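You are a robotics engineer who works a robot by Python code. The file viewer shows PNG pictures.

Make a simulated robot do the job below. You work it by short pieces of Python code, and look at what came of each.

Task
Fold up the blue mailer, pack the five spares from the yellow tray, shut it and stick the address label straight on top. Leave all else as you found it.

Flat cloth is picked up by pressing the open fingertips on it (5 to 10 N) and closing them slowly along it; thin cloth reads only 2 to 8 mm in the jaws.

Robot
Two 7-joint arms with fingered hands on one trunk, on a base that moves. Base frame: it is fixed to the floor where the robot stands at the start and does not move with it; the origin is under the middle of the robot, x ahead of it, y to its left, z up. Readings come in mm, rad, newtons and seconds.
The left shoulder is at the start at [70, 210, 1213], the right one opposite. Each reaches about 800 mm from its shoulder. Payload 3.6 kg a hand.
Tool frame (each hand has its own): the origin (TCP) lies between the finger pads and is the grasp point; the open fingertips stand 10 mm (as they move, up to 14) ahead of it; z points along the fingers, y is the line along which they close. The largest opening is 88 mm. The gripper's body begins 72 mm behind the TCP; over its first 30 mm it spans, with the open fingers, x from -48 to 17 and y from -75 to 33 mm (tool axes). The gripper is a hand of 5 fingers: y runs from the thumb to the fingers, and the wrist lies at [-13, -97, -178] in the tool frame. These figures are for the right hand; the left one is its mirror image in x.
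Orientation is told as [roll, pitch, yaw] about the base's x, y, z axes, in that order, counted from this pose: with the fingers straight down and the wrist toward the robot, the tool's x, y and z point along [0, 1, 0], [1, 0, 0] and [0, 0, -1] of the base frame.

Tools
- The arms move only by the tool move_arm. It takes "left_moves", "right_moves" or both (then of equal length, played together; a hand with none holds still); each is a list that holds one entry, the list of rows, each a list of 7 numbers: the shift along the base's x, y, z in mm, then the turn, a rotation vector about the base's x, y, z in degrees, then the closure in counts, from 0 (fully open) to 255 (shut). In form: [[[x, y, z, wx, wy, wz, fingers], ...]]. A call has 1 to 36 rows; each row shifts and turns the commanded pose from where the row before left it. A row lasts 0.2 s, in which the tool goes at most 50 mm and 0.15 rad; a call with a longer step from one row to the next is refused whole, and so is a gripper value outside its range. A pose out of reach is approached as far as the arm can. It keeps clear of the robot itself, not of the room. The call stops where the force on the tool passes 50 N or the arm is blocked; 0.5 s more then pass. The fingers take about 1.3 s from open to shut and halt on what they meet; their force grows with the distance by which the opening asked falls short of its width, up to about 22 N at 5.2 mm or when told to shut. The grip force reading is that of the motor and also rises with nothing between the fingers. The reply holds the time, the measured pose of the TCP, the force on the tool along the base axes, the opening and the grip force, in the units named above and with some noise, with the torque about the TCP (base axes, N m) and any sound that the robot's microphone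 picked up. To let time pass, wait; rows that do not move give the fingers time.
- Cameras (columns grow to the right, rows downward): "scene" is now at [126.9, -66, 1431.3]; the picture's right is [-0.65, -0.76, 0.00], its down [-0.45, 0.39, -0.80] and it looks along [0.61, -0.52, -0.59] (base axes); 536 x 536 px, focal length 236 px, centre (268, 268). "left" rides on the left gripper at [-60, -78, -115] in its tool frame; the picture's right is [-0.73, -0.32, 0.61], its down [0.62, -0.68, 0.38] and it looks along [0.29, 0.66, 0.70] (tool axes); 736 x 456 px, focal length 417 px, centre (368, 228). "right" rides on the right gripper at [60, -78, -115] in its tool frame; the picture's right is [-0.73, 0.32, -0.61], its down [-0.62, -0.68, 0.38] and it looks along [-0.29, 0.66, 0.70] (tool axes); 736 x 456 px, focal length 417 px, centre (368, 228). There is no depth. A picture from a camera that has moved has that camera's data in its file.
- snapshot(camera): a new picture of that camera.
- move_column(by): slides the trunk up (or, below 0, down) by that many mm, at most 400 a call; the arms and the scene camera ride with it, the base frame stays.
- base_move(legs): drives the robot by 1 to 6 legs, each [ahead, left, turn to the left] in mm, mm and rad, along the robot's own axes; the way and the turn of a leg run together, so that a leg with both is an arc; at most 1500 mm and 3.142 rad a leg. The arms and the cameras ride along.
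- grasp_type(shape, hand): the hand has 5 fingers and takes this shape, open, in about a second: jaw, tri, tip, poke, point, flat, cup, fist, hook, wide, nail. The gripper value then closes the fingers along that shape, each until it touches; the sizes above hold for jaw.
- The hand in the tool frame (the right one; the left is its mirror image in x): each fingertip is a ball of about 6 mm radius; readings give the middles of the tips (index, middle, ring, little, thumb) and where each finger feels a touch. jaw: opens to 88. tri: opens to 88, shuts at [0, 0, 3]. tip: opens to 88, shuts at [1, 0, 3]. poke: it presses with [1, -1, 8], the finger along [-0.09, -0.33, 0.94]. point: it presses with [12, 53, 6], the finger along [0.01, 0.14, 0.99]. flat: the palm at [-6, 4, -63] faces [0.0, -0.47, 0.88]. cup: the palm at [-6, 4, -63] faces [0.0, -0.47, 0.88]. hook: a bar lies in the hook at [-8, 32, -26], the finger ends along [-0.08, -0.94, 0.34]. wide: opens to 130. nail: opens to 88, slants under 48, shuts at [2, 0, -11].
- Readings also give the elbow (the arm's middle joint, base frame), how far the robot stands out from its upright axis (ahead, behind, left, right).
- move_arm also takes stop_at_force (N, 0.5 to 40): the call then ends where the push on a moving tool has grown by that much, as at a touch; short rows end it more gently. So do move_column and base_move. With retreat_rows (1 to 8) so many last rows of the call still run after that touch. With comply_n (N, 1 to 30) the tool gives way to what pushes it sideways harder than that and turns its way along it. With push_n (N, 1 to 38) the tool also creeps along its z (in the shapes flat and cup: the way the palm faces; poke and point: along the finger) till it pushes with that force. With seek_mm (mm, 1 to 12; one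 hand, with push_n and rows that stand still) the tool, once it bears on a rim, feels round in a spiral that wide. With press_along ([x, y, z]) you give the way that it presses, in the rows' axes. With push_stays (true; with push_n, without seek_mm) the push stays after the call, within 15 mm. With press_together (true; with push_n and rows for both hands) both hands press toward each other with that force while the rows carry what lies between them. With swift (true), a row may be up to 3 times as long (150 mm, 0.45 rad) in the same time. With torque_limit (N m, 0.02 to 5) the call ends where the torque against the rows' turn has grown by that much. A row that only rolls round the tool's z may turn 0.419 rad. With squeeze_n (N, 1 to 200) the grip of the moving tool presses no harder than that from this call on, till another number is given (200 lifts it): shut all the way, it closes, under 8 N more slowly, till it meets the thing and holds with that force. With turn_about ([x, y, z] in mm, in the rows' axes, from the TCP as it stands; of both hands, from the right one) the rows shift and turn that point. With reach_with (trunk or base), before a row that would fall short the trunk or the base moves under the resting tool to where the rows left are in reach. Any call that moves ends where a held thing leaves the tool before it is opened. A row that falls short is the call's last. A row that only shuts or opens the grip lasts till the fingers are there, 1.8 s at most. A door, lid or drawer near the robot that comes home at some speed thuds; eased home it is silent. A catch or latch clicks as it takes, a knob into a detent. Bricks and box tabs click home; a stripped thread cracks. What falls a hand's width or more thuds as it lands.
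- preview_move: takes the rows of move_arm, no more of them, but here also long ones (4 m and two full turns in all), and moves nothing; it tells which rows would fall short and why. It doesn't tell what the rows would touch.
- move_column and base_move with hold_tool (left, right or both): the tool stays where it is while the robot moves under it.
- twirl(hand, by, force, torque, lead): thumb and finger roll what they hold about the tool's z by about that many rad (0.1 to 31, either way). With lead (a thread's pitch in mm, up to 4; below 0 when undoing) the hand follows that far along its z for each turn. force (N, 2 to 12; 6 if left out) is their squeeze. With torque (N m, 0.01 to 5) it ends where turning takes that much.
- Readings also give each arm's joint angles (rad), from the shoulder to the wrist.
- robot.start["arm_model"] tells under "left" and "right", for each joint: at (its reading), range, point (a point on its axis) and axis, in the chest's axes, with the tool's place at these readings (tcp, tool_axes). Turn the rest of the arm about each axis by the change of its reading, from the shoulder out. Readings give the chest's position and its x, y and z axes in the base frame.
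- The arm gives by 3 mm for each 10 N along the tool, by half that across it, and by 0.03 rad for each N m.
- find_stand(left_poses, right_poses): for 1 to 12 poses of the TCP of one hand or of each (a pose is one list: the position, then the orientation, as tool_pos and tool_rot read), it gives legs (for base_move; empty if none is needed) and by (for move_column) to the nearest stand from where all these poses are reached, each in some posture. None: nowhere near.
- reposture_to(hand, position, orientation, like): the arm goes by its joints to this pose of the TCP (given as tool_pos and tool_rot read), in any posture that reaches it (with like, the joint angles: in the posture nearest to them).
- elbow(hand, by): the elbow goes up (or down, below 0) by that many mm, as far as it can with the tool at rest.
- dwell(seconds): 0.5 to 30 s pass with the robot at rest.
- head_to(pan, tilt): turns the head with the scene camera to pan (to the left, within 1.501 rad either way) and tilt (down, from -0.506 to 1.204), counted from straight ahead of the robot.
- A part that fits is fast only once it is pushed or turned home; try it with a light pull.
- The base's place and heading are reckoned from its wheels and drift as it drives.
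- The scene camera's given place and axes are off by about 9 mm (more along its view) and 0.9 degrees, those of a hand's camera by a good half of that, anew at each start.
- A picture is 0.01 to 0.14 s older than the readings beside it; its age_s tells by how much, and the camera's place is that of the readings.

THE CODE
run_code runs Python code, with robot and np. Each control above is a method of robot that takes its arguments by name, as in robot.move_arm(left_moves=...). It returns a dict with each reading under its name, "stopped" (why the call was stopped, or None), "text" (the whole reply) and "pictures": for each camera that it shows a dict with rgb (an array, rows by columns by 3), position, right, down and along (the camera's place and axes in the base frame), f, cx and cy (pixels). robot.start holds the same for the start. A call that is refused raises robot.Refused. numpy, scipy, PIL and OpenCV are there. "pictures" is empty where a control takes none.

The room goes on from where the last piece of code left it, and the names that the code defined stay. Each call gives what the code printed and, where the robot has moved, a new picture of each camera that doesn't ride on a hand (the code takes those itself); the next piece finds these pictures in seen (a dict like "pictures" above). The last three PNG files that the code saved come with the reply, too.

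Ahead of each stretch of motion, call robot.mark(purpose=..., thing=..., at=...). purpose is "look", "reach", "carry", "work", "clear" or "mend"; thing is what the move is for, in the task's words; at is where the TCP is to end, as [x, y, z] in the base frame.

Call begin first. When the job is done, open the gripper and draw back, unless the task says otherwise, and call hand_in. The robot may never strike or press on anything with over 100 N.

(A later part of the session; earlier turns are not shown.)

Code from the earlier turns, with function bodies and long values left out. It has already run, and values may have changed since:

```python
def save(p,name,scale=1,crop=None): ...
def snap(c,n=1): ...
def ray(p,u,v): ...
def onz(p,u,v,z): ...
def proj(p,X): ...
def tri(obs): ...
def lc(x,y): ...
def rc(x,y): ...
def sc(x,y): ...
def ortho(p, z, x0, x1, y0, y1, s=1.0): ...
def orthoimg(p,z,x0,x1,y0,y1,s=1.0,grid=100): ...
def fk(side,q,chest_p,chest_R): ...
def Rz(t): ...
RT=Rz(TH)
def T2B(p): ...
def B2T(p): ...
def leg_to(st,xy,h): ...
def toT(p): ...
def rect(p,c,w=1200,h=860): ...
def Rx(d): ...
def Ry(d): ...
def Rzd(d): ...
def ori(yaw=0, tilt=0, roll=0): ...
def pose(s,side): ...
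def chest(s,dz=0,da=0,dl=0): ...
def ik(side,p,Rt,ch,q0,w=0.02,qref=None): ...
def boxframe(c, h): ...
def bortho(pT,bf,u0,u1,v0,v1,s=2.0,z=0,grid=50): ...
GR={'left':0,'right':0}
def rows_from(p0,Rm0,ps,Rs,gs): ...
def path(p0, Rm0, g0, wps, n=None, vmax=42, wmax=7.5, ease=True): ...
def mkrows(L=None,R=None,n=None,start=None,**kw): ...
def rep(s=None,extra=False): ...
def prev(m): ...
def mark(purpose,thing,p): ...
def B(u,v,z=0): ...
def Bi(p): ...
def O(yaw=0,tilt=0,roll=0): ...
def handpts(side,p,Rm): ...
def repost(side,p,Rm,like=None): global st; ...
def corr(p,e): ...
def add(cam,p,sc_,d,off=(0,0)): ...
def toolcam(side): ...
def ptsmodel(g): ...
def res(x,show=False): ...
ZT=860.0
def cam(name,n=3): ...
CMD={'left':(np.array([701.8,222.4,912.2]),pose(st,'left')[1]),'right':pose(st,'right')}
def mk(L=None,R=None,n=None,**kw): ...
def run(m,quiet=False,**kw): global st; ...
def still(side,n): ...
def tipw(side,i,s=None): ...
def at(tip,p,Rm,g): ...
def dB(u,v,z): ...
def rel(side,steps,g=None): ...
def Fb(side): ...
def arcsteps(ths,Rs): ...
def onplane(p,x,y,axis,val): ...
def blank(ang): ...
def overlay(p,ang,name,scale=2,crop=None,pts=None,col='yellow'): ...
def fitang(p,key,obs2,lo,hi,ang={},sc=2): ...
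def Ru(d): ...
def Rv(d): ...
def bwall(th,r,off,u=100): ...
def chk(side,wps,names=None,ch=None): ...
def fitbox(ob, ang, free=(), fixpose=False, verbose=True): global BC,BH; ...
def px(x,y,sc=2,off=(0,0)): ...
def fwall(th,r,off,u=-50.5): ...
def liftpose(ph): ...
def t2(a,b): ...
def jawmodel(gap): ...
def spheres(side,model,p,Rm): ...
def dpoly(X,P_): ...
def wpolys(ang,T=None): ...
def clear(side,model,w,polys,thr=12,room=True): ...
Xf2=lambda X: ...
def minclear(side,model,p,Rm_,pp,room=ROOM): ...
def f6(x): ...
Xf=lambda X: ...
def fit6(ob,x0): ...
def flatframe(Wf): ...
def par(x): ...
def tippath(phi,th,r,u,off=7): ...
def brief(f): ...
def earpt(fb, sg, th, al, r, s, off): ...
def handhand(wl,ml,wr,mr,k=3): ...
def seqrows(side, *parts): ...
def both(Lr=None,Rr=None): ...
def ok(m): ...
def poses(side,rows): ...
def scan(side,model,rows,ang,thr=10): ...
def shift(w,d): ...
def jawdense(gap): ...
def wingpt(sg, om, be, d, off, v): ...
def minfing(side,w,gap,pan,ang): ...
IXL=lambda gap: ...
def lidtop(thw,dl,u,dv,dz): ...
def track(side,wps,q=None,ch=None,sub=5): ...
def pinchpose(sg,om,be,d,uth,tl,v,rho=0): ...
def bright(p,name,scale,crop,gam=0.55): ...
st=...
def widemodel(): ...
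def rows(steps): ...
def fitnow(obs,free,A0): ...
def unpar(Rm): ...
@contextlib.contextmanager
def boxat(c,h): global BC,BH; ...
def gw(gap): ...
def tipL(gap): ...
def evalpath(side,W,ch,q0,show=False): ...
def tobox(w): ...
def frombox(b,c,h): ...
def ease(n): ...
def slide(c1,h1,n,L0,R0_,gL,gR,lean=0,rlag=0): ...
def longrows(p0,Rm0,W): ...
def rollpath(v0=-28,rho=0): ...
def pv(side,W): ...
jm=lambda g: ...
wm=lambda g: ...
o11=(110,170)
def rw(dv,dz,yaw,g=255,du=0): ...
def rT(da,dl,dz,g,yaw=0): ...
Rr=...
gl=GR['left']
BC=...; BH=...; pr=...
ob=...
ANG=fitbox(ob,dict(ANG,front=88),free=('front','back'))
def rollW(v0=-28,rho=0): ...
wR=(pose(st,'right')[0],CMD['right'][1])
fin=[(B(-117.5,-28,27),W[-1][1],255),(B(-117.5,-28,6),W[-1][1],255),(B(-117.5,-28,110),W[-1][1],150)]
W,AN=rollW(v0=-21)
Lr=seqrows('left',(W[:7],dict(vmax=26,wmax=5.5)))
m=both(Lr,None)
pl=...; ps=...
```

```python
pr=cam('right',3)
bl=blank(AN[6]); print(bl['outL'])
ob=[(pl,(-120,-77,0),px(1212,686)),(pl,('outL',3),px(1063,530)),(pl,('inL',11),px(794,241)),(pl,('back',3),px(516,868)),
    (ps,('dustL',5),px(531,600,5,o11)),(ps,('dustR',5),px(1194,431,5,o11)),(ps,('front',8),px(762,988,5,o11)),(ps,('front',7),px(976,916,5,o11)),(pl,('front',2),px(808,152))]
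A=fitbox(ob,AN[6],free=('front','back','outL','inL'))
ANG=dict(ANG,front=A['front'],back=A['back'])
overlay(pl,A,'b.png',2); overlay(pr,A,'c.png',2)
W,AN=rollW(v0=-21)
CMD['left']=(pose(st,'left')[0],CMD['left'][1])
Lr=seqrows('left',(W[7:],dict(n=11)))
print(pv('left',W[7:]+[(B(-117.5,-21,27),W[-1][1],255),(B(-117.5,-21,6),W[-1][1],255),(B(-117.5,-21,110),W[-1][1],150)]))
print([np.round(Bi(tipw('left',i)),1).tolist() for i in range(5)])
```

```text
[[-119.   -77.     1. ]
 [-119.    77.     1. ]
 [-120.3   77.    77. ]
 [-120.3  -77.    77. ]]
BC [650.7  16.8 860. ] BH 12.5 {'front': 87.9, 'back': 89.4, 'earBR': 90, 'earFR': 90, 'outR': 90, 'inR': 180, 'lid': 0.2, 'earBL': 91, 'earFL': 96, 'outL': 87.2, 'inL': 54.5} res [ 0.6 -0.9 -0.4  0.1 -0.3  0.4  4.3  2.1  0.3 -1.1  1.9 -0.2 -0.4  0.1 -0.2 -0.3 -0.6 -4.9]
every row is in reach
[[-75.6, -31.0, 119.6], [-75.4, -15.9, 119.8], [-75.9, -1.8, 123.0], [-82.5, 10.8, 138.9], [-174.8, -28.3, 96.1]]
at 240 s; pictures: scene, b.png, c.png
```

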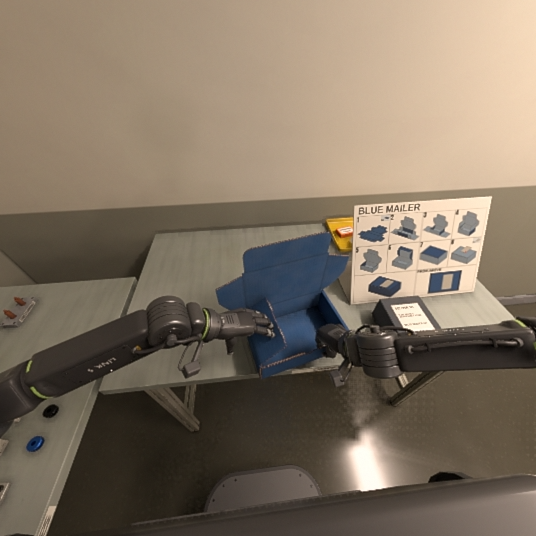

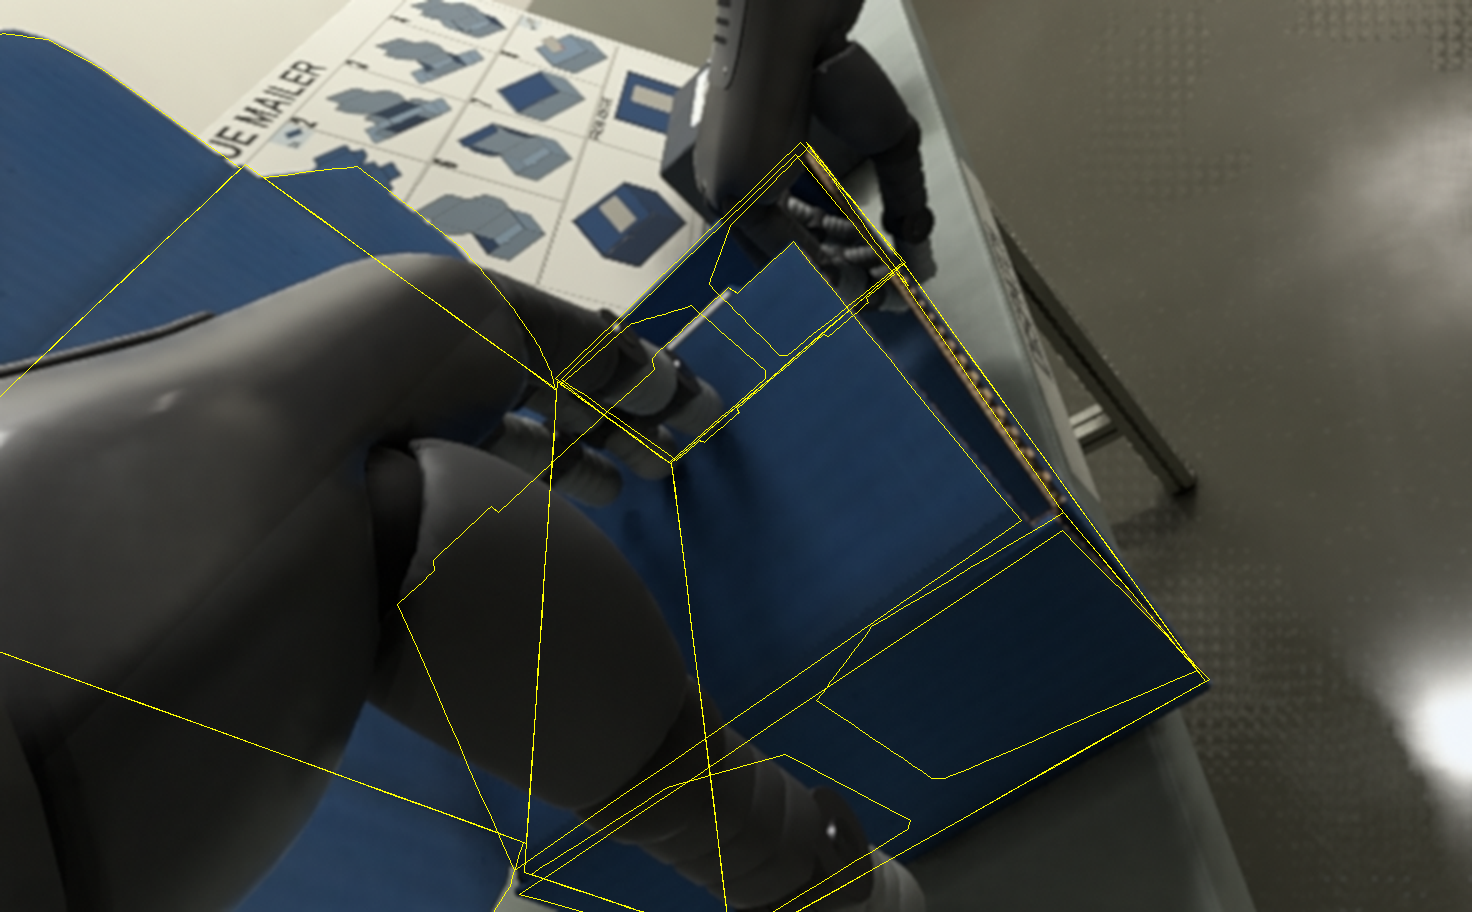

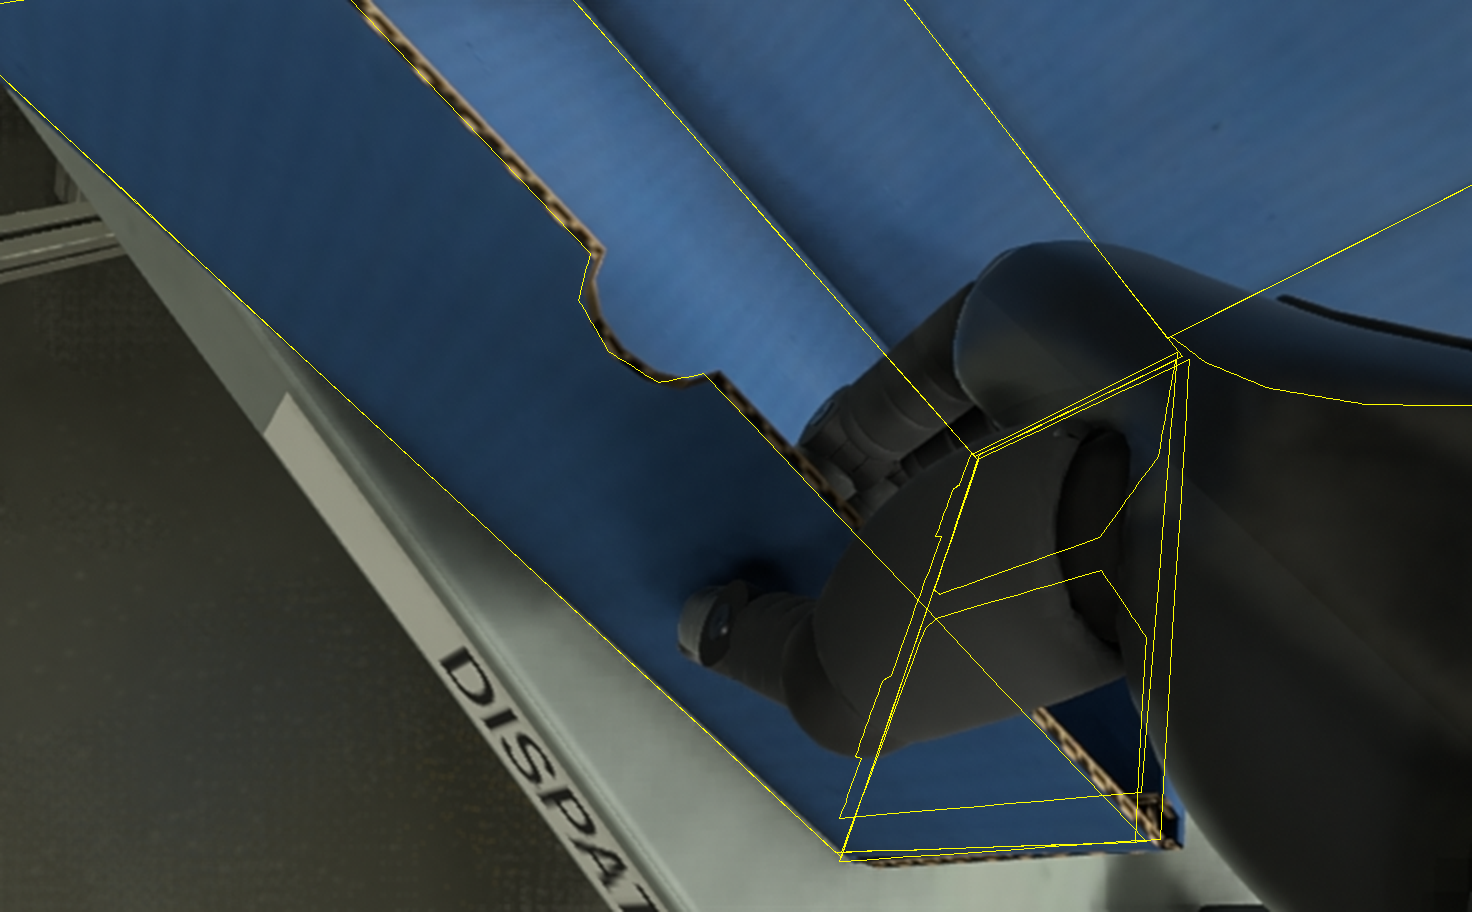

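```python
def pinchL(om,be,d,uth,tl,v,yaw=-90):
    f=wingpt(-1,om,be,d,7,v); t=np.radians(tl); L_=(uth+f[0])/np.cos(t); gap=np.clip(L_-11.5,0,100)
    return at(tipL(gap),B(*f),O(yaw,tl),gw(gap)),dict(ANG,outL=om,inL=be)
WA=[pinchL(88,78,58,146,14,-29),pinchL(88,98,58,131,13,-27,-91),pinchL(88,122,58,129,8,-26,-92),pinchL(89,145,58,128,3,-26,-93),pinchL(89,162,58,127.5,0,-26,-94)]
for w,a in WA:
    gap=130*(1-w[2]/255)
    print(np.round(Bi(w[0])),round(gap),'th',np.round(Bi(w[0]+w[1]@np.array([0,-gap/2-6,2]))),clear('left',jawdense(min(gap,88)),w,wpolys(a),7)[:6])
W=[w for w,a in WA]
Lr=seqrows('left',(W,dict(n=12)),1)
Rr=rows([(0,0,-1,255),(0,0,-0.5,255)])
m=both(Lr,Rr)
if ok(m):
    mark('work','left inner wall of the blue mailer',W[-1][0])
    run(m,squeeze_n=22)
    print(Fb('left'),Fb('right'),[np.round(Bi(tipw('left',i)),1).tolist() for i in range(5)],B2T(st['left_elbow']))
    pl=cam('left',3); ps=cam('scene',4)
    overlay(pl,WA[-1][1],'b.png',2); overlay(ps,WA[-1][1],'a.png',5,(110,170,400,450))
```

```text
[-105.  -24.   94.] 74 th [-146.  -24.   82.] [(0, 'tip1', 'inL'), (0, 'tip2', 'inL'), (3, 'tip3', 'inL')]
[-95. -21.  76.] 63 th [-131.  -21.   65.] [(0, 'tip2', 'inL'), (1, 'tip1', 'inL'), (3, 'tip3', 'inL'), (4, 'th', 'outL')]
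[-96. -20.  54.] 55 th [-129.  -19.   48.] [(1, 'tip1', 'inL'), (1, 'tip2', 'inL'), (2, 'th', 'outL'), (3, 'tip3', 'inL'), (4, 'thIP', 'outL')]
[-101.  -20.   37.] 42 th [-128.  -18.   33.] [(1, 'tip1', 'inL'), (1, 'tip2', 'inL'), (2, 'th', 'outL'), (4, 'tip3', 'inL'), (6, 'thIP', 'outL'), (7, 'thMCP', 'outL')]
[-108.  -20.   27.] 27 th [-127.  -18.   25.] [(1, 'tip1', 'inL'), (2, 'th', 'outL'), (2, 'tip2', 'inL'), (4, 'tip3', 'inL'), (7, 'td1', 'inL')]
13 rows: every row is in reach
  cmd-meas left [  0.3  12.9 -61.1]
  cmd-meas right [ 2.2  1.2 -3.9]
t 242.2 stopped: stopped in row 8 (left hand): the force on the tool passed its limit at 52 N (the readings are from after the stop); the commanded pose is now the measured one
  left [607.9 104.6 948.6] yaw -78.6 tilt 9.2 roll 0.1 F [-2.9  1.2  9.7] gap 72.7 gf 0.0 q [0.78, 0.59, -1.19, 1.97, -2.06, 0.91, 2.94]
  right [583.9 -46.7 899.6] yaw 20.6 tilt 0.7 roll -0.3 F [-3.3  0.2  5.5] gap 2.6 gf 22.1 q [1.23, 1.13, -2.0, 2.31, 0.22, -0.9, 1.36]
  > left_touch: [-, [8.0, 30.1, 10.2], -, -, [-0.6, -45.1, 6.4]]
  > right_touch: [[6.0, 3.2, 2.5], [-9.5, 0.5, 3.0], [-22.3, -1.5, -0.8], -, [0.5, -0.8, 0.9]]
  > left joints allow a turn about the tool's z of: [5.236, -0.524]
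  > right joints allow a turn about the tool's z of: [0.524, -0.698]
  > stops so far: 1, the hardest at 52 N
  > stopped in row 8 (left hand): the force on the tool passed its limit at 52 N (the readings are from after the stop); the commanded pose is now the measured one
[-1.7 -2.6  9.7] [-0.9 -3.1  5.5] [[-63.7, -28.1, 90.2], [-63.7, -14.0, 90.2], [-62.8, 0.1, 94.0], [-67.8, 11.8, 102.3], [-139.1, -23.7, 80.6]] [ 473.8  492.8 1085.3]
at 242 s; hardest force stop 52 N; pictures: scene, b.png, a.png
```

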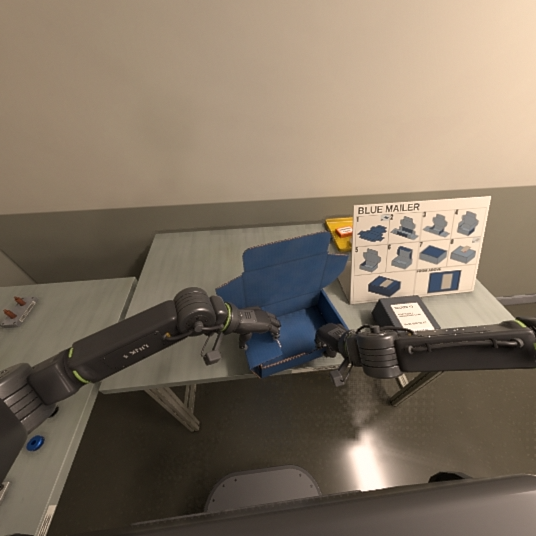

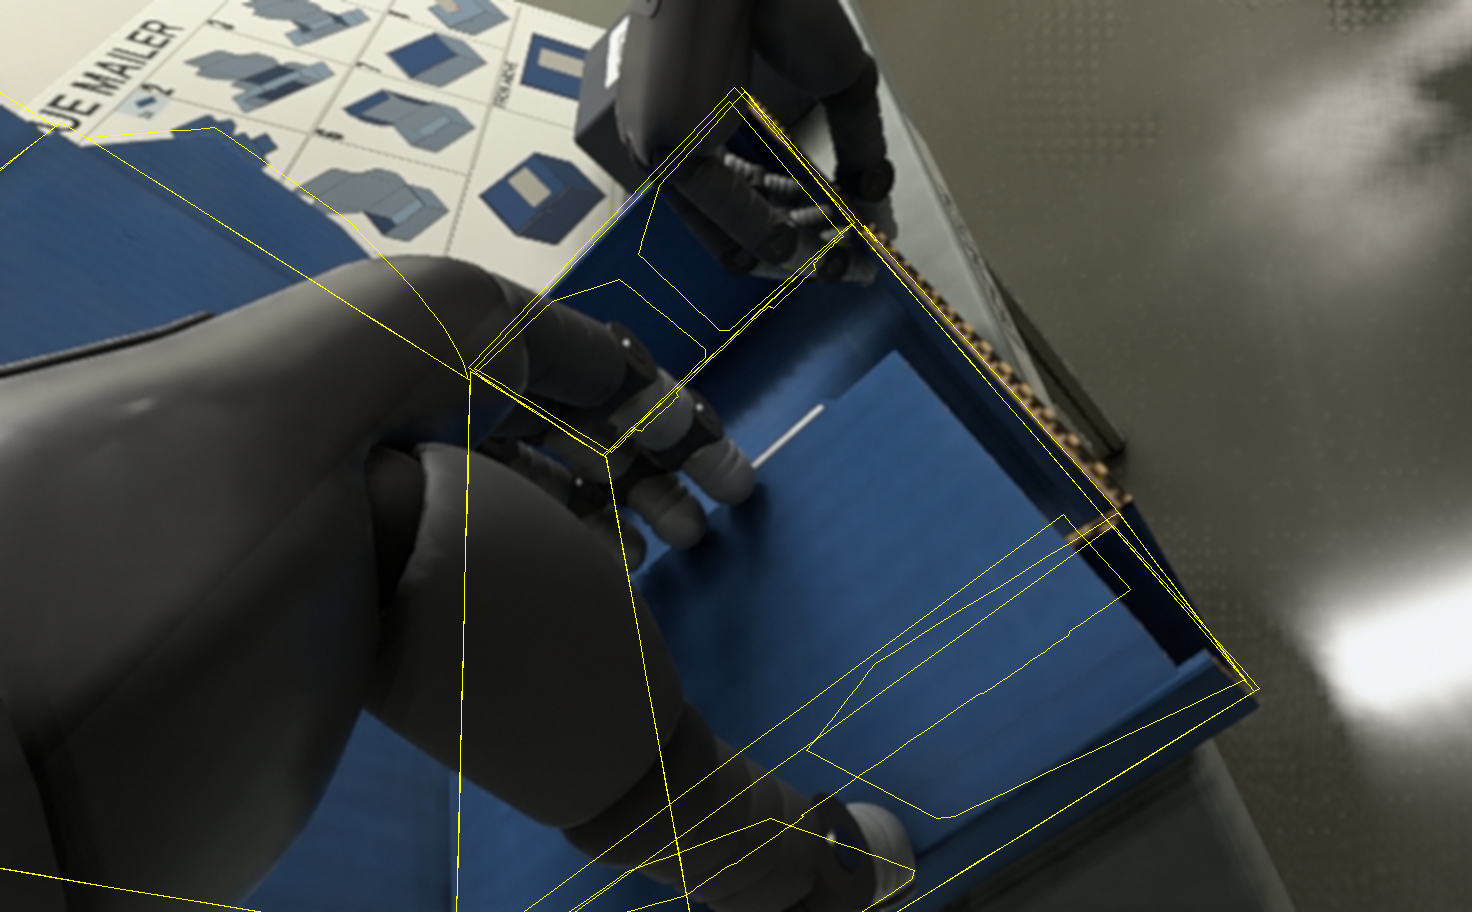

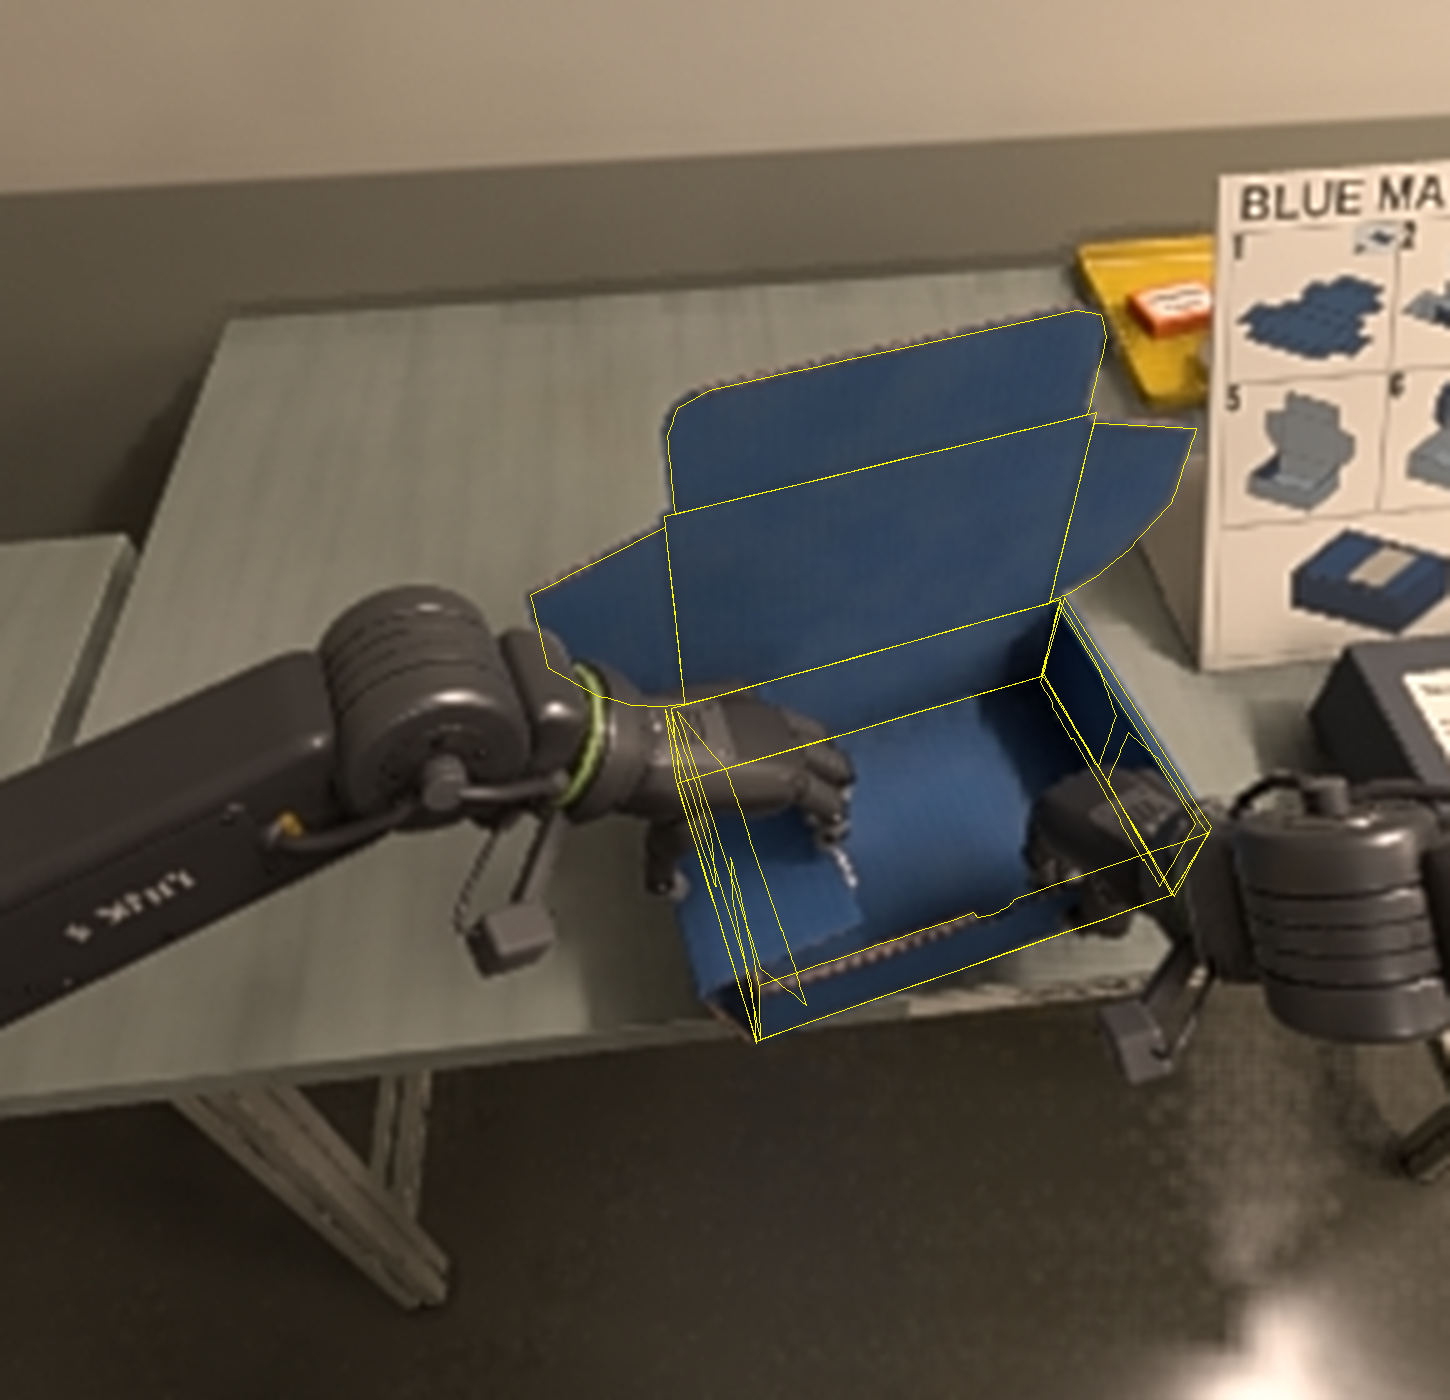

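```python
ob=[(pl,(-120,-77,0),px(1259,703)),(pl,('outL',3),px(1212,658)),(pl,('inL',11),px(894,351)),(pl,('inL',9),px(822,405)),(pl,('front',8),px(1131,497)),(pl,('front',2),px(745,90)),
    (ps,('dustL',5),px(531,596,5,o11)),(ps,('dustR',5),px(1195,429,5,o11)),(ps,('front',8),px(758,990,5,o11))]
A=fitbox(ob,dict(ANG,outL=75,inL=100),free=('front','back','outL','inL'))
bl=blank(A); print(bl['outL'][3],bl['inL'][0],bl['inL'][11])
p,Rm=pose(st,'left'); print('tips',[np.round(Bi(tipw('left',i)),1).tolist() for i in range(5)], st['left_fingertips'])
print('touch',[np.round(Bi(p+Rm@np.array(t)),1) for t in ([8,30.1,10.2],[-0.6,-45.1,6.4])],Bi(p))
overlay(pl,A,'b.png',2)
```

```text
BC [653.6  18.7 860. ] BH 13.1 {'front': 84.3, 'back': 90.5, 'earBR': 90, 'earFR': 90, 'outR': 90, 'inR': 180, 'lid': 0.2, 'earBL': 91, 'earFL': 96, 'outL': 72.7, 'inL': 103.0} res [-1.  -0.5 -0.6  0.9  0.5 -0.4  0.9 -2.   0.2  0.8 -1.  -1.1 -1.5  1.7 -1.1 -0.2  1.   0.7]
[-141.6  -77.    73.6] [-138.2  -72.5   78.5] [-64.9 -70.2  84. ]
tips [[-62.8, -30.7, 90.2], [-62.6, -16.6, 90.2], [-61.5, -2.5, 94.0], [-66.5, 9.2, 102.3], [-138.1, -25.5, 80.6]] [[-4.7, 31.2, 3.4], [9.4, 31.0, 3.4], [23.5, 32.2, -0.2], [35.1, 28.3, -9.2], [-1.8, -44.8, 0.8]]
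touch [array([-62.4, -18. ,  83.4]), array([-137.5,  -24.3,   75.1])] [-94.  -25.   88.6]
at 242 s; pictures: b.png
```

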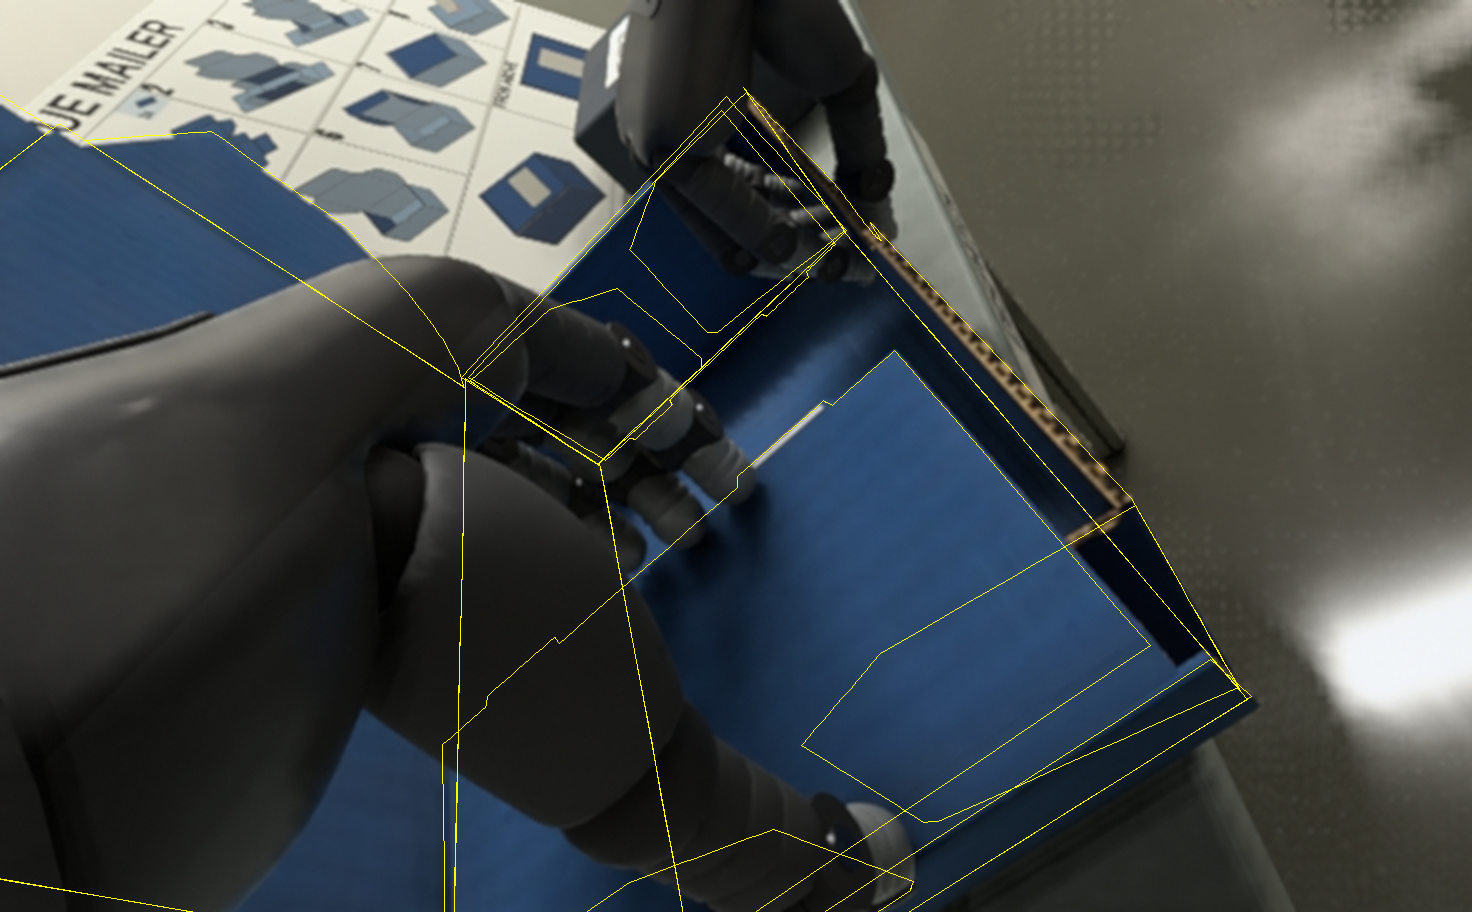

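```python
ANG=dict(ANG,front=88,back=90)
def ft(fu,fz,gap,tl,v=-29,yaw=-91): return at(tipL(gap),B(fu,v,fz),O(yaw,tl),gw(gap))
GR['left']=gw(50)
s1=ft(-76,90.5,50,9); s2=ft(-76,103,54,9); s3=ft(-76,104,84,10); s4=ft(-76,101,96,22); s5=ft(-76,93,72,29); s6=ft(-68,90,65,28); s7=ft(-61,87,62.5,26)
for w in (s1,s2,s3,s4,s5,s6,s7):
    gap=130*(1-w[2]/255); print(np.round(Bi(w[0])),'th',np.round(Bi(w[0]+w[1]@np.array([0,-gap/2-5.5,2]))),clear('left',jawdense(min(gap,88)),w,wpolys(A),4)[:4])
Lr=seqrows('left',([s1],dict(n=3)),([s2],dict(n=2)),([s3],dict(n=3)),([s4,s5,s6,s7],dict(n=9)),1)
Rr=rows([(0,1,-1.5,255),(0,1.5,-0.5,255),(0,1.5,0,255)])
m=both(Lr,Rr)
if ok(m):
    mark('mend','left side wall of the blue mailer',s7[0])
    run(m,stop_at_force=20)
    print(Fb('left'),Fb('right'),[np.round(Bi(tipw('left',i)),1).tolist() for i in range(5)])
    pl=cam('left',3); ps=cam('scene',4); A=dict(ANG,outL=88,inL=93)
    overlay(pl,A,'b.png',2); overlay(ps,A,'a.png',5,(110,170,400,450))
```

```text
[-106.  -23.   88.] th [-136.  -23.   81.] [(-4, 'th', 'inL'), (0, 'tip2', 'inL'), (1, 'tip1', 'inL'), (3, 'th', 'outL')]
[-108.  -23.  100.] th [-140.  -23.   93.] []
[-123.  -23.   98.] th [-169.  -22.   88.] []
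[-126.  -23.   83.] th [-175.  -22.   61.] []
[-113.  -23.   75.] th [-148.  -23.   53.] [(3, 'tip2', 'inL'), (4, 'tip1', 'inL')]
[-102.  -23.   74.] th [-135.  -23.   54.] [(-6, 'th', 'outL'), (-4, 'thIP', 'outL'), (-1, 'tip2', 'inL'), (0, 'tip1', 'inL')]
[-95. -23.  73.] th [-127.  -23.   55.] [(-4, 'thIP', 'outL'), (-3, 'thIP', 'inL'), (-3, 'tip1', 'inL'), (0, 'tip2', 'inL')]
18 rows: every row is in reach
  cmd-meas left [-2.6 -0.3  4.2]
  cmd-meas right [-2.4 -0.1 -2.9]
t 247.1 stopped: None
  left [611.9 106.1 928.5] yaw -77.9 tilt 27.2 roll -0.1 F [-0.7  0.9  0.7] gap 62.5 gf 0.0 q [0.62, 0.68, -1.18, 1.9, -1.78, 0.5, 2.53]
  right [590.2 -45.8 900.5] yaw 20.6 tilt 0.7 roll -0.3 F [-3.2 -0.9  9.5] gap 2.5 gf 22.0 q [1.23, 1.12, -1.99, 2.29, 0.22, -0.89, 1.36]
  > left_touch: [-, [8.9, 38.1, 9.8], -, -, -]
  > right_touch: [[5.8, 3.0, 3.0], [-9.4, 1.3, 2.6], [-22.2, -0.8, -0.8], -, [-0.2, -0.8, 1.0]]
  > left joints allow a turn about the tool's z of: [4.712, -0.873]
  > right joints allow a turn about the tool's z of: [0.524, -0.698]
  > stops so far: 1, the hardest at 52 N
[-1.  -0.5  0.7] [ 0.2 -3.3  9.5] [[-58.9, -27.7, 83.3], [-59.7, -11.5, 82.5], [-60.8, 1.9, 85.9], [-65.1, 14.9, 97.2], [-126.9, -21.1, 48.3]]
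at 247 s; pictures: scene, b.png, a.png
```

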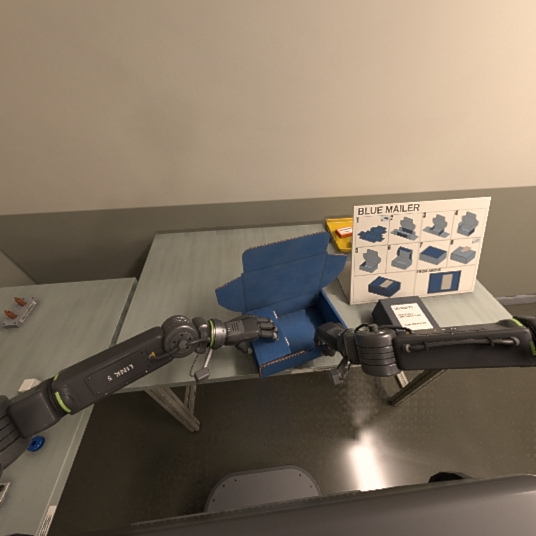

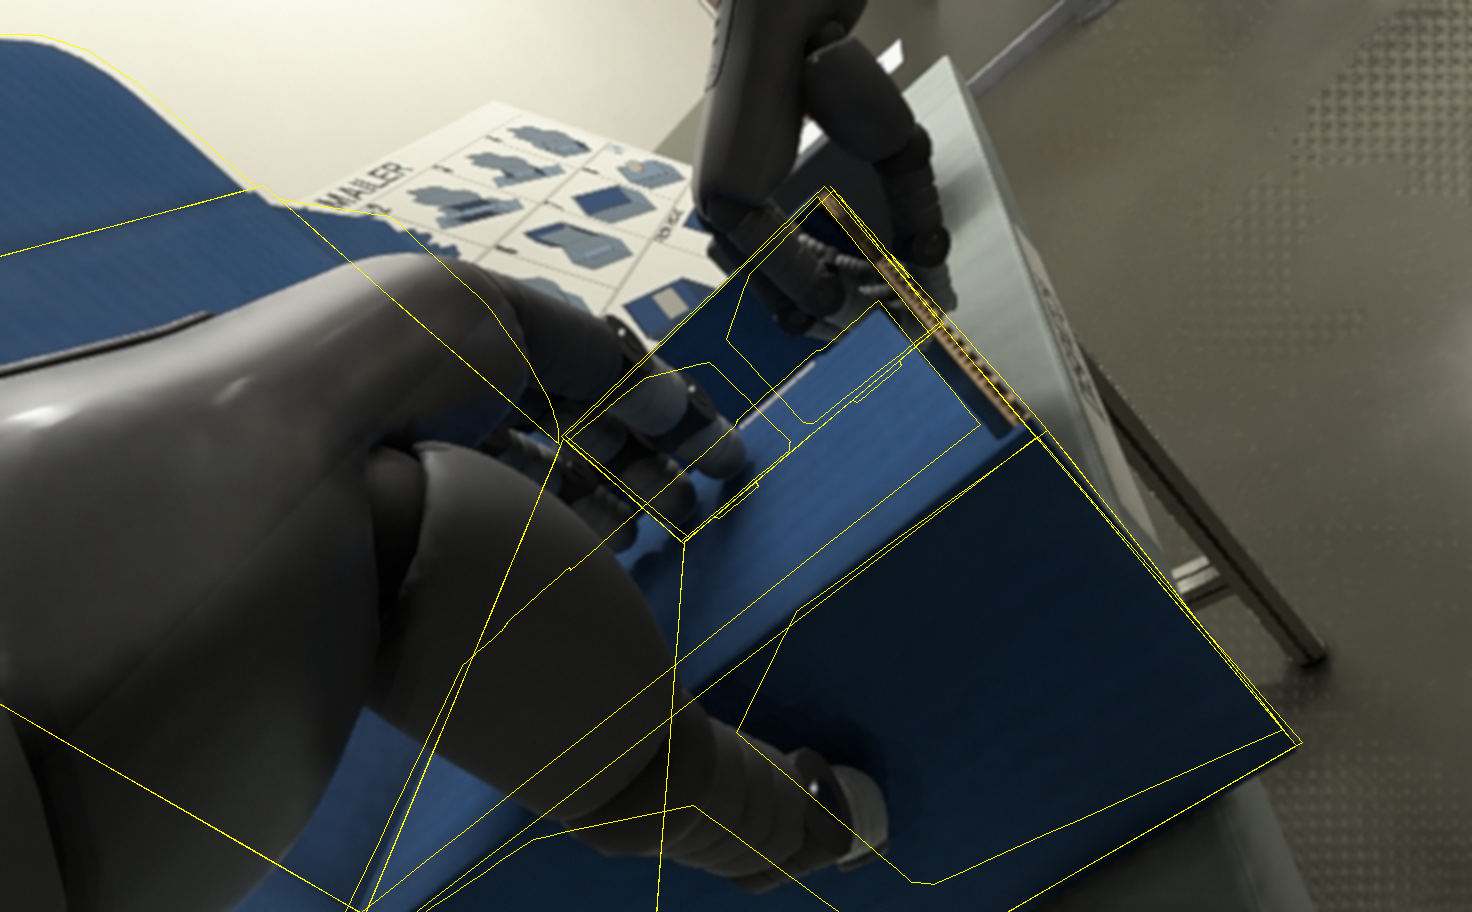

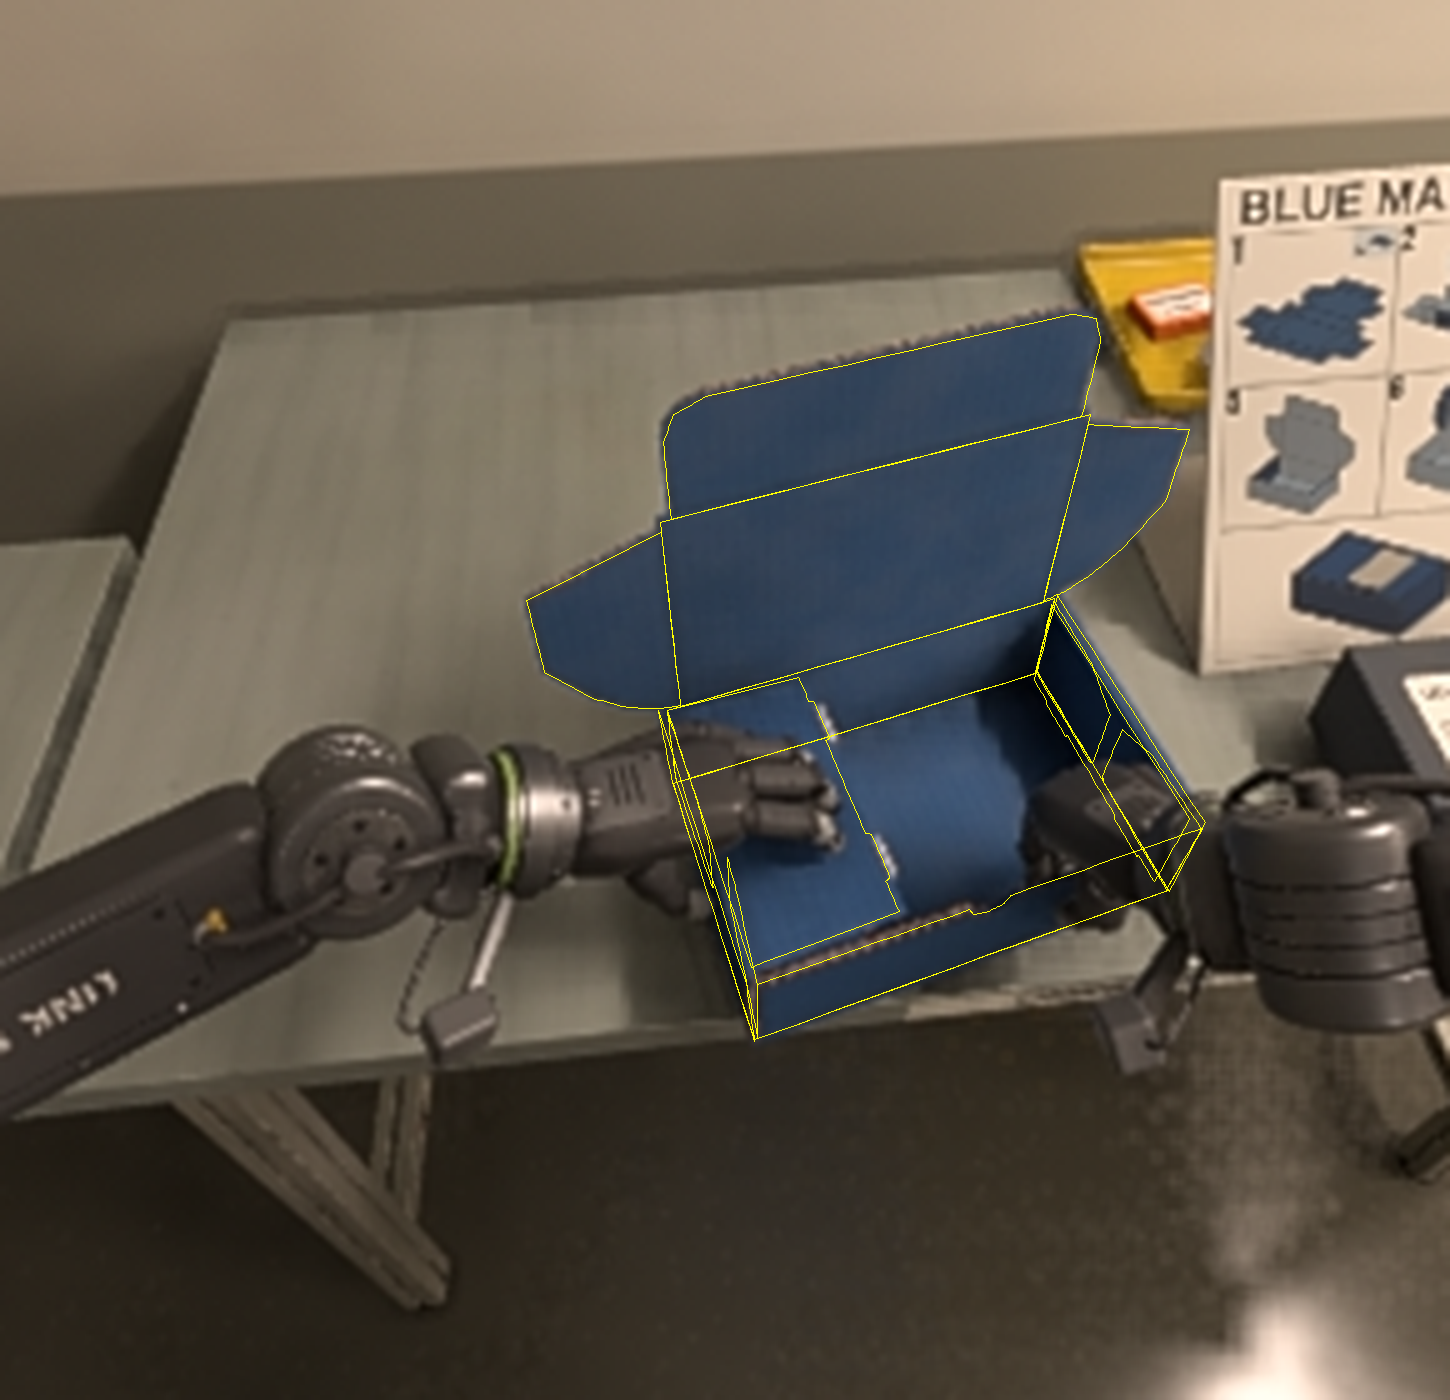

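```python
CMD['left']=pose(st,'left')
WA=[pinchL(89,112,58,127.5,18,-27,-91),pinchL(89,130,58,127.5,10,-26,-92),pinchL(89,148,58,127.5,4,-26,-93),pinchL(89,163,58,127.5,0,-26,-94)]
for w,a in WA:
    gap=130*(1-w[2]/255)
    print(np.round(Bi(w[0])),round(gap),'th',np.round(Bi(w[0]+w[1]@np.array([0,-gap/2-6,2]))),clear('left',jawdense(min(gap,88)),w,wpolys(a),7)[:6])
W=[w for w,a in WA]
Lr=seqrows('left',(W,dict(n=10)),1)
m=both(Lr,None)
if ok(m):
    mark('work','left inner wall of the blue mailer',W[-1][0])
    run(m,stop_at_force=12)
    print(Fb('left'),Fb('right'),[np.round(Bi(tipw('left',i)),1).tolist() for i in range(5)],B2T(st['left_elbow']))
    pl=cam('left',3); ps=cam('scene',4)
    overlay(pl,WA[-1][1],'b.png',2); overlay(ps,WA[-1][1],'a.png',5,(110,170,400,450))
```

```text
[-93. -21.  57.] 61 th [-127.  -21.   44.] [(1, 'tip1', 'inL'), (1, 'tip2', 'inL'), (2, 'th', 'outL'), (3, 'tip3', 'inL'), (7, 'thIP', 'outL')]
[-96. -20.  45.] 52 th [-127.  -19.   38.] [(1, 'tip1', 'inL'), (1, 'tip2', 'inL'), (2, 'th', 'outL'), (3, 'tip3', 'inL'), (6, 'thIP', 'outL')]
[-102.  -20.   34.] 39 th [-127.  -18.   30.] [(1, 'tip1', 'inL'), (2, 'th', 'outL'), (2, 'tip2', 'inL'), (4, 'tip3', 'inL'), (6, 'thIP', 'outL')]
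[-108.  -20.   27.] 26 th [-127.  -18.   25.] [(1, 'tip1', 'inL'), (2, 'th', 'outL'), (2, 'tip2', 'inL'), (4, 'tip3', 'inL'), (7, 'td1', 'inL')]
11 rows: every row is in reach
  cmd-meas left [-0.1  0.1 -1.3]
t 250.2 stopped: None
  left [610.  119.4 888.3] yaw -81.0 tilt 0.1 roll -0.1 F [-0.  -1.7  4. ] gap 27.6 gf 11.8 q [0.77, 0.53, -1.27, 1.83, -2.09, 0.96, 2.86]
  right [590.6 -45.7 900.4] yaw 20.7 tilt 0.7 roll -0.3 F [-1.8  0.3  9.3] gap 2.5 gf 22.1 q [1.23, 1.12, -1.99, 2.29, 0.22, -0.89, 1.36]
  > left_touch: [[-5.5, 16.4, 3.9], [8.9, 14.9, 4.8], -, -, [0.5, -12.1, 1.2]]
  > right_touch: [[6.2, 2.9, 3.3], [-9.4, 0.8, 2.8], [-22.2, -0.9, -1.9], -, [-0.2, -0.5, 1.7]]
  > left joints allow a turn about the tool's z of: [4.014, -0.524]
  > stops so far: 1, the hardest at 52 N
[ 1.6 -0.4  4. ] [-0.7 -1.7  9.3] [[-89.2, -25.4, 25.6], [-88.6, -11.9, 25.4], [-83.5, 2.4, 28.4], [-87.7, 15.2, 37.8], [-122.8, -19.0, 27.5]] [ 473.   478.2 1080.6]
at 250 s; pictures: scene, b.png, a.png
```

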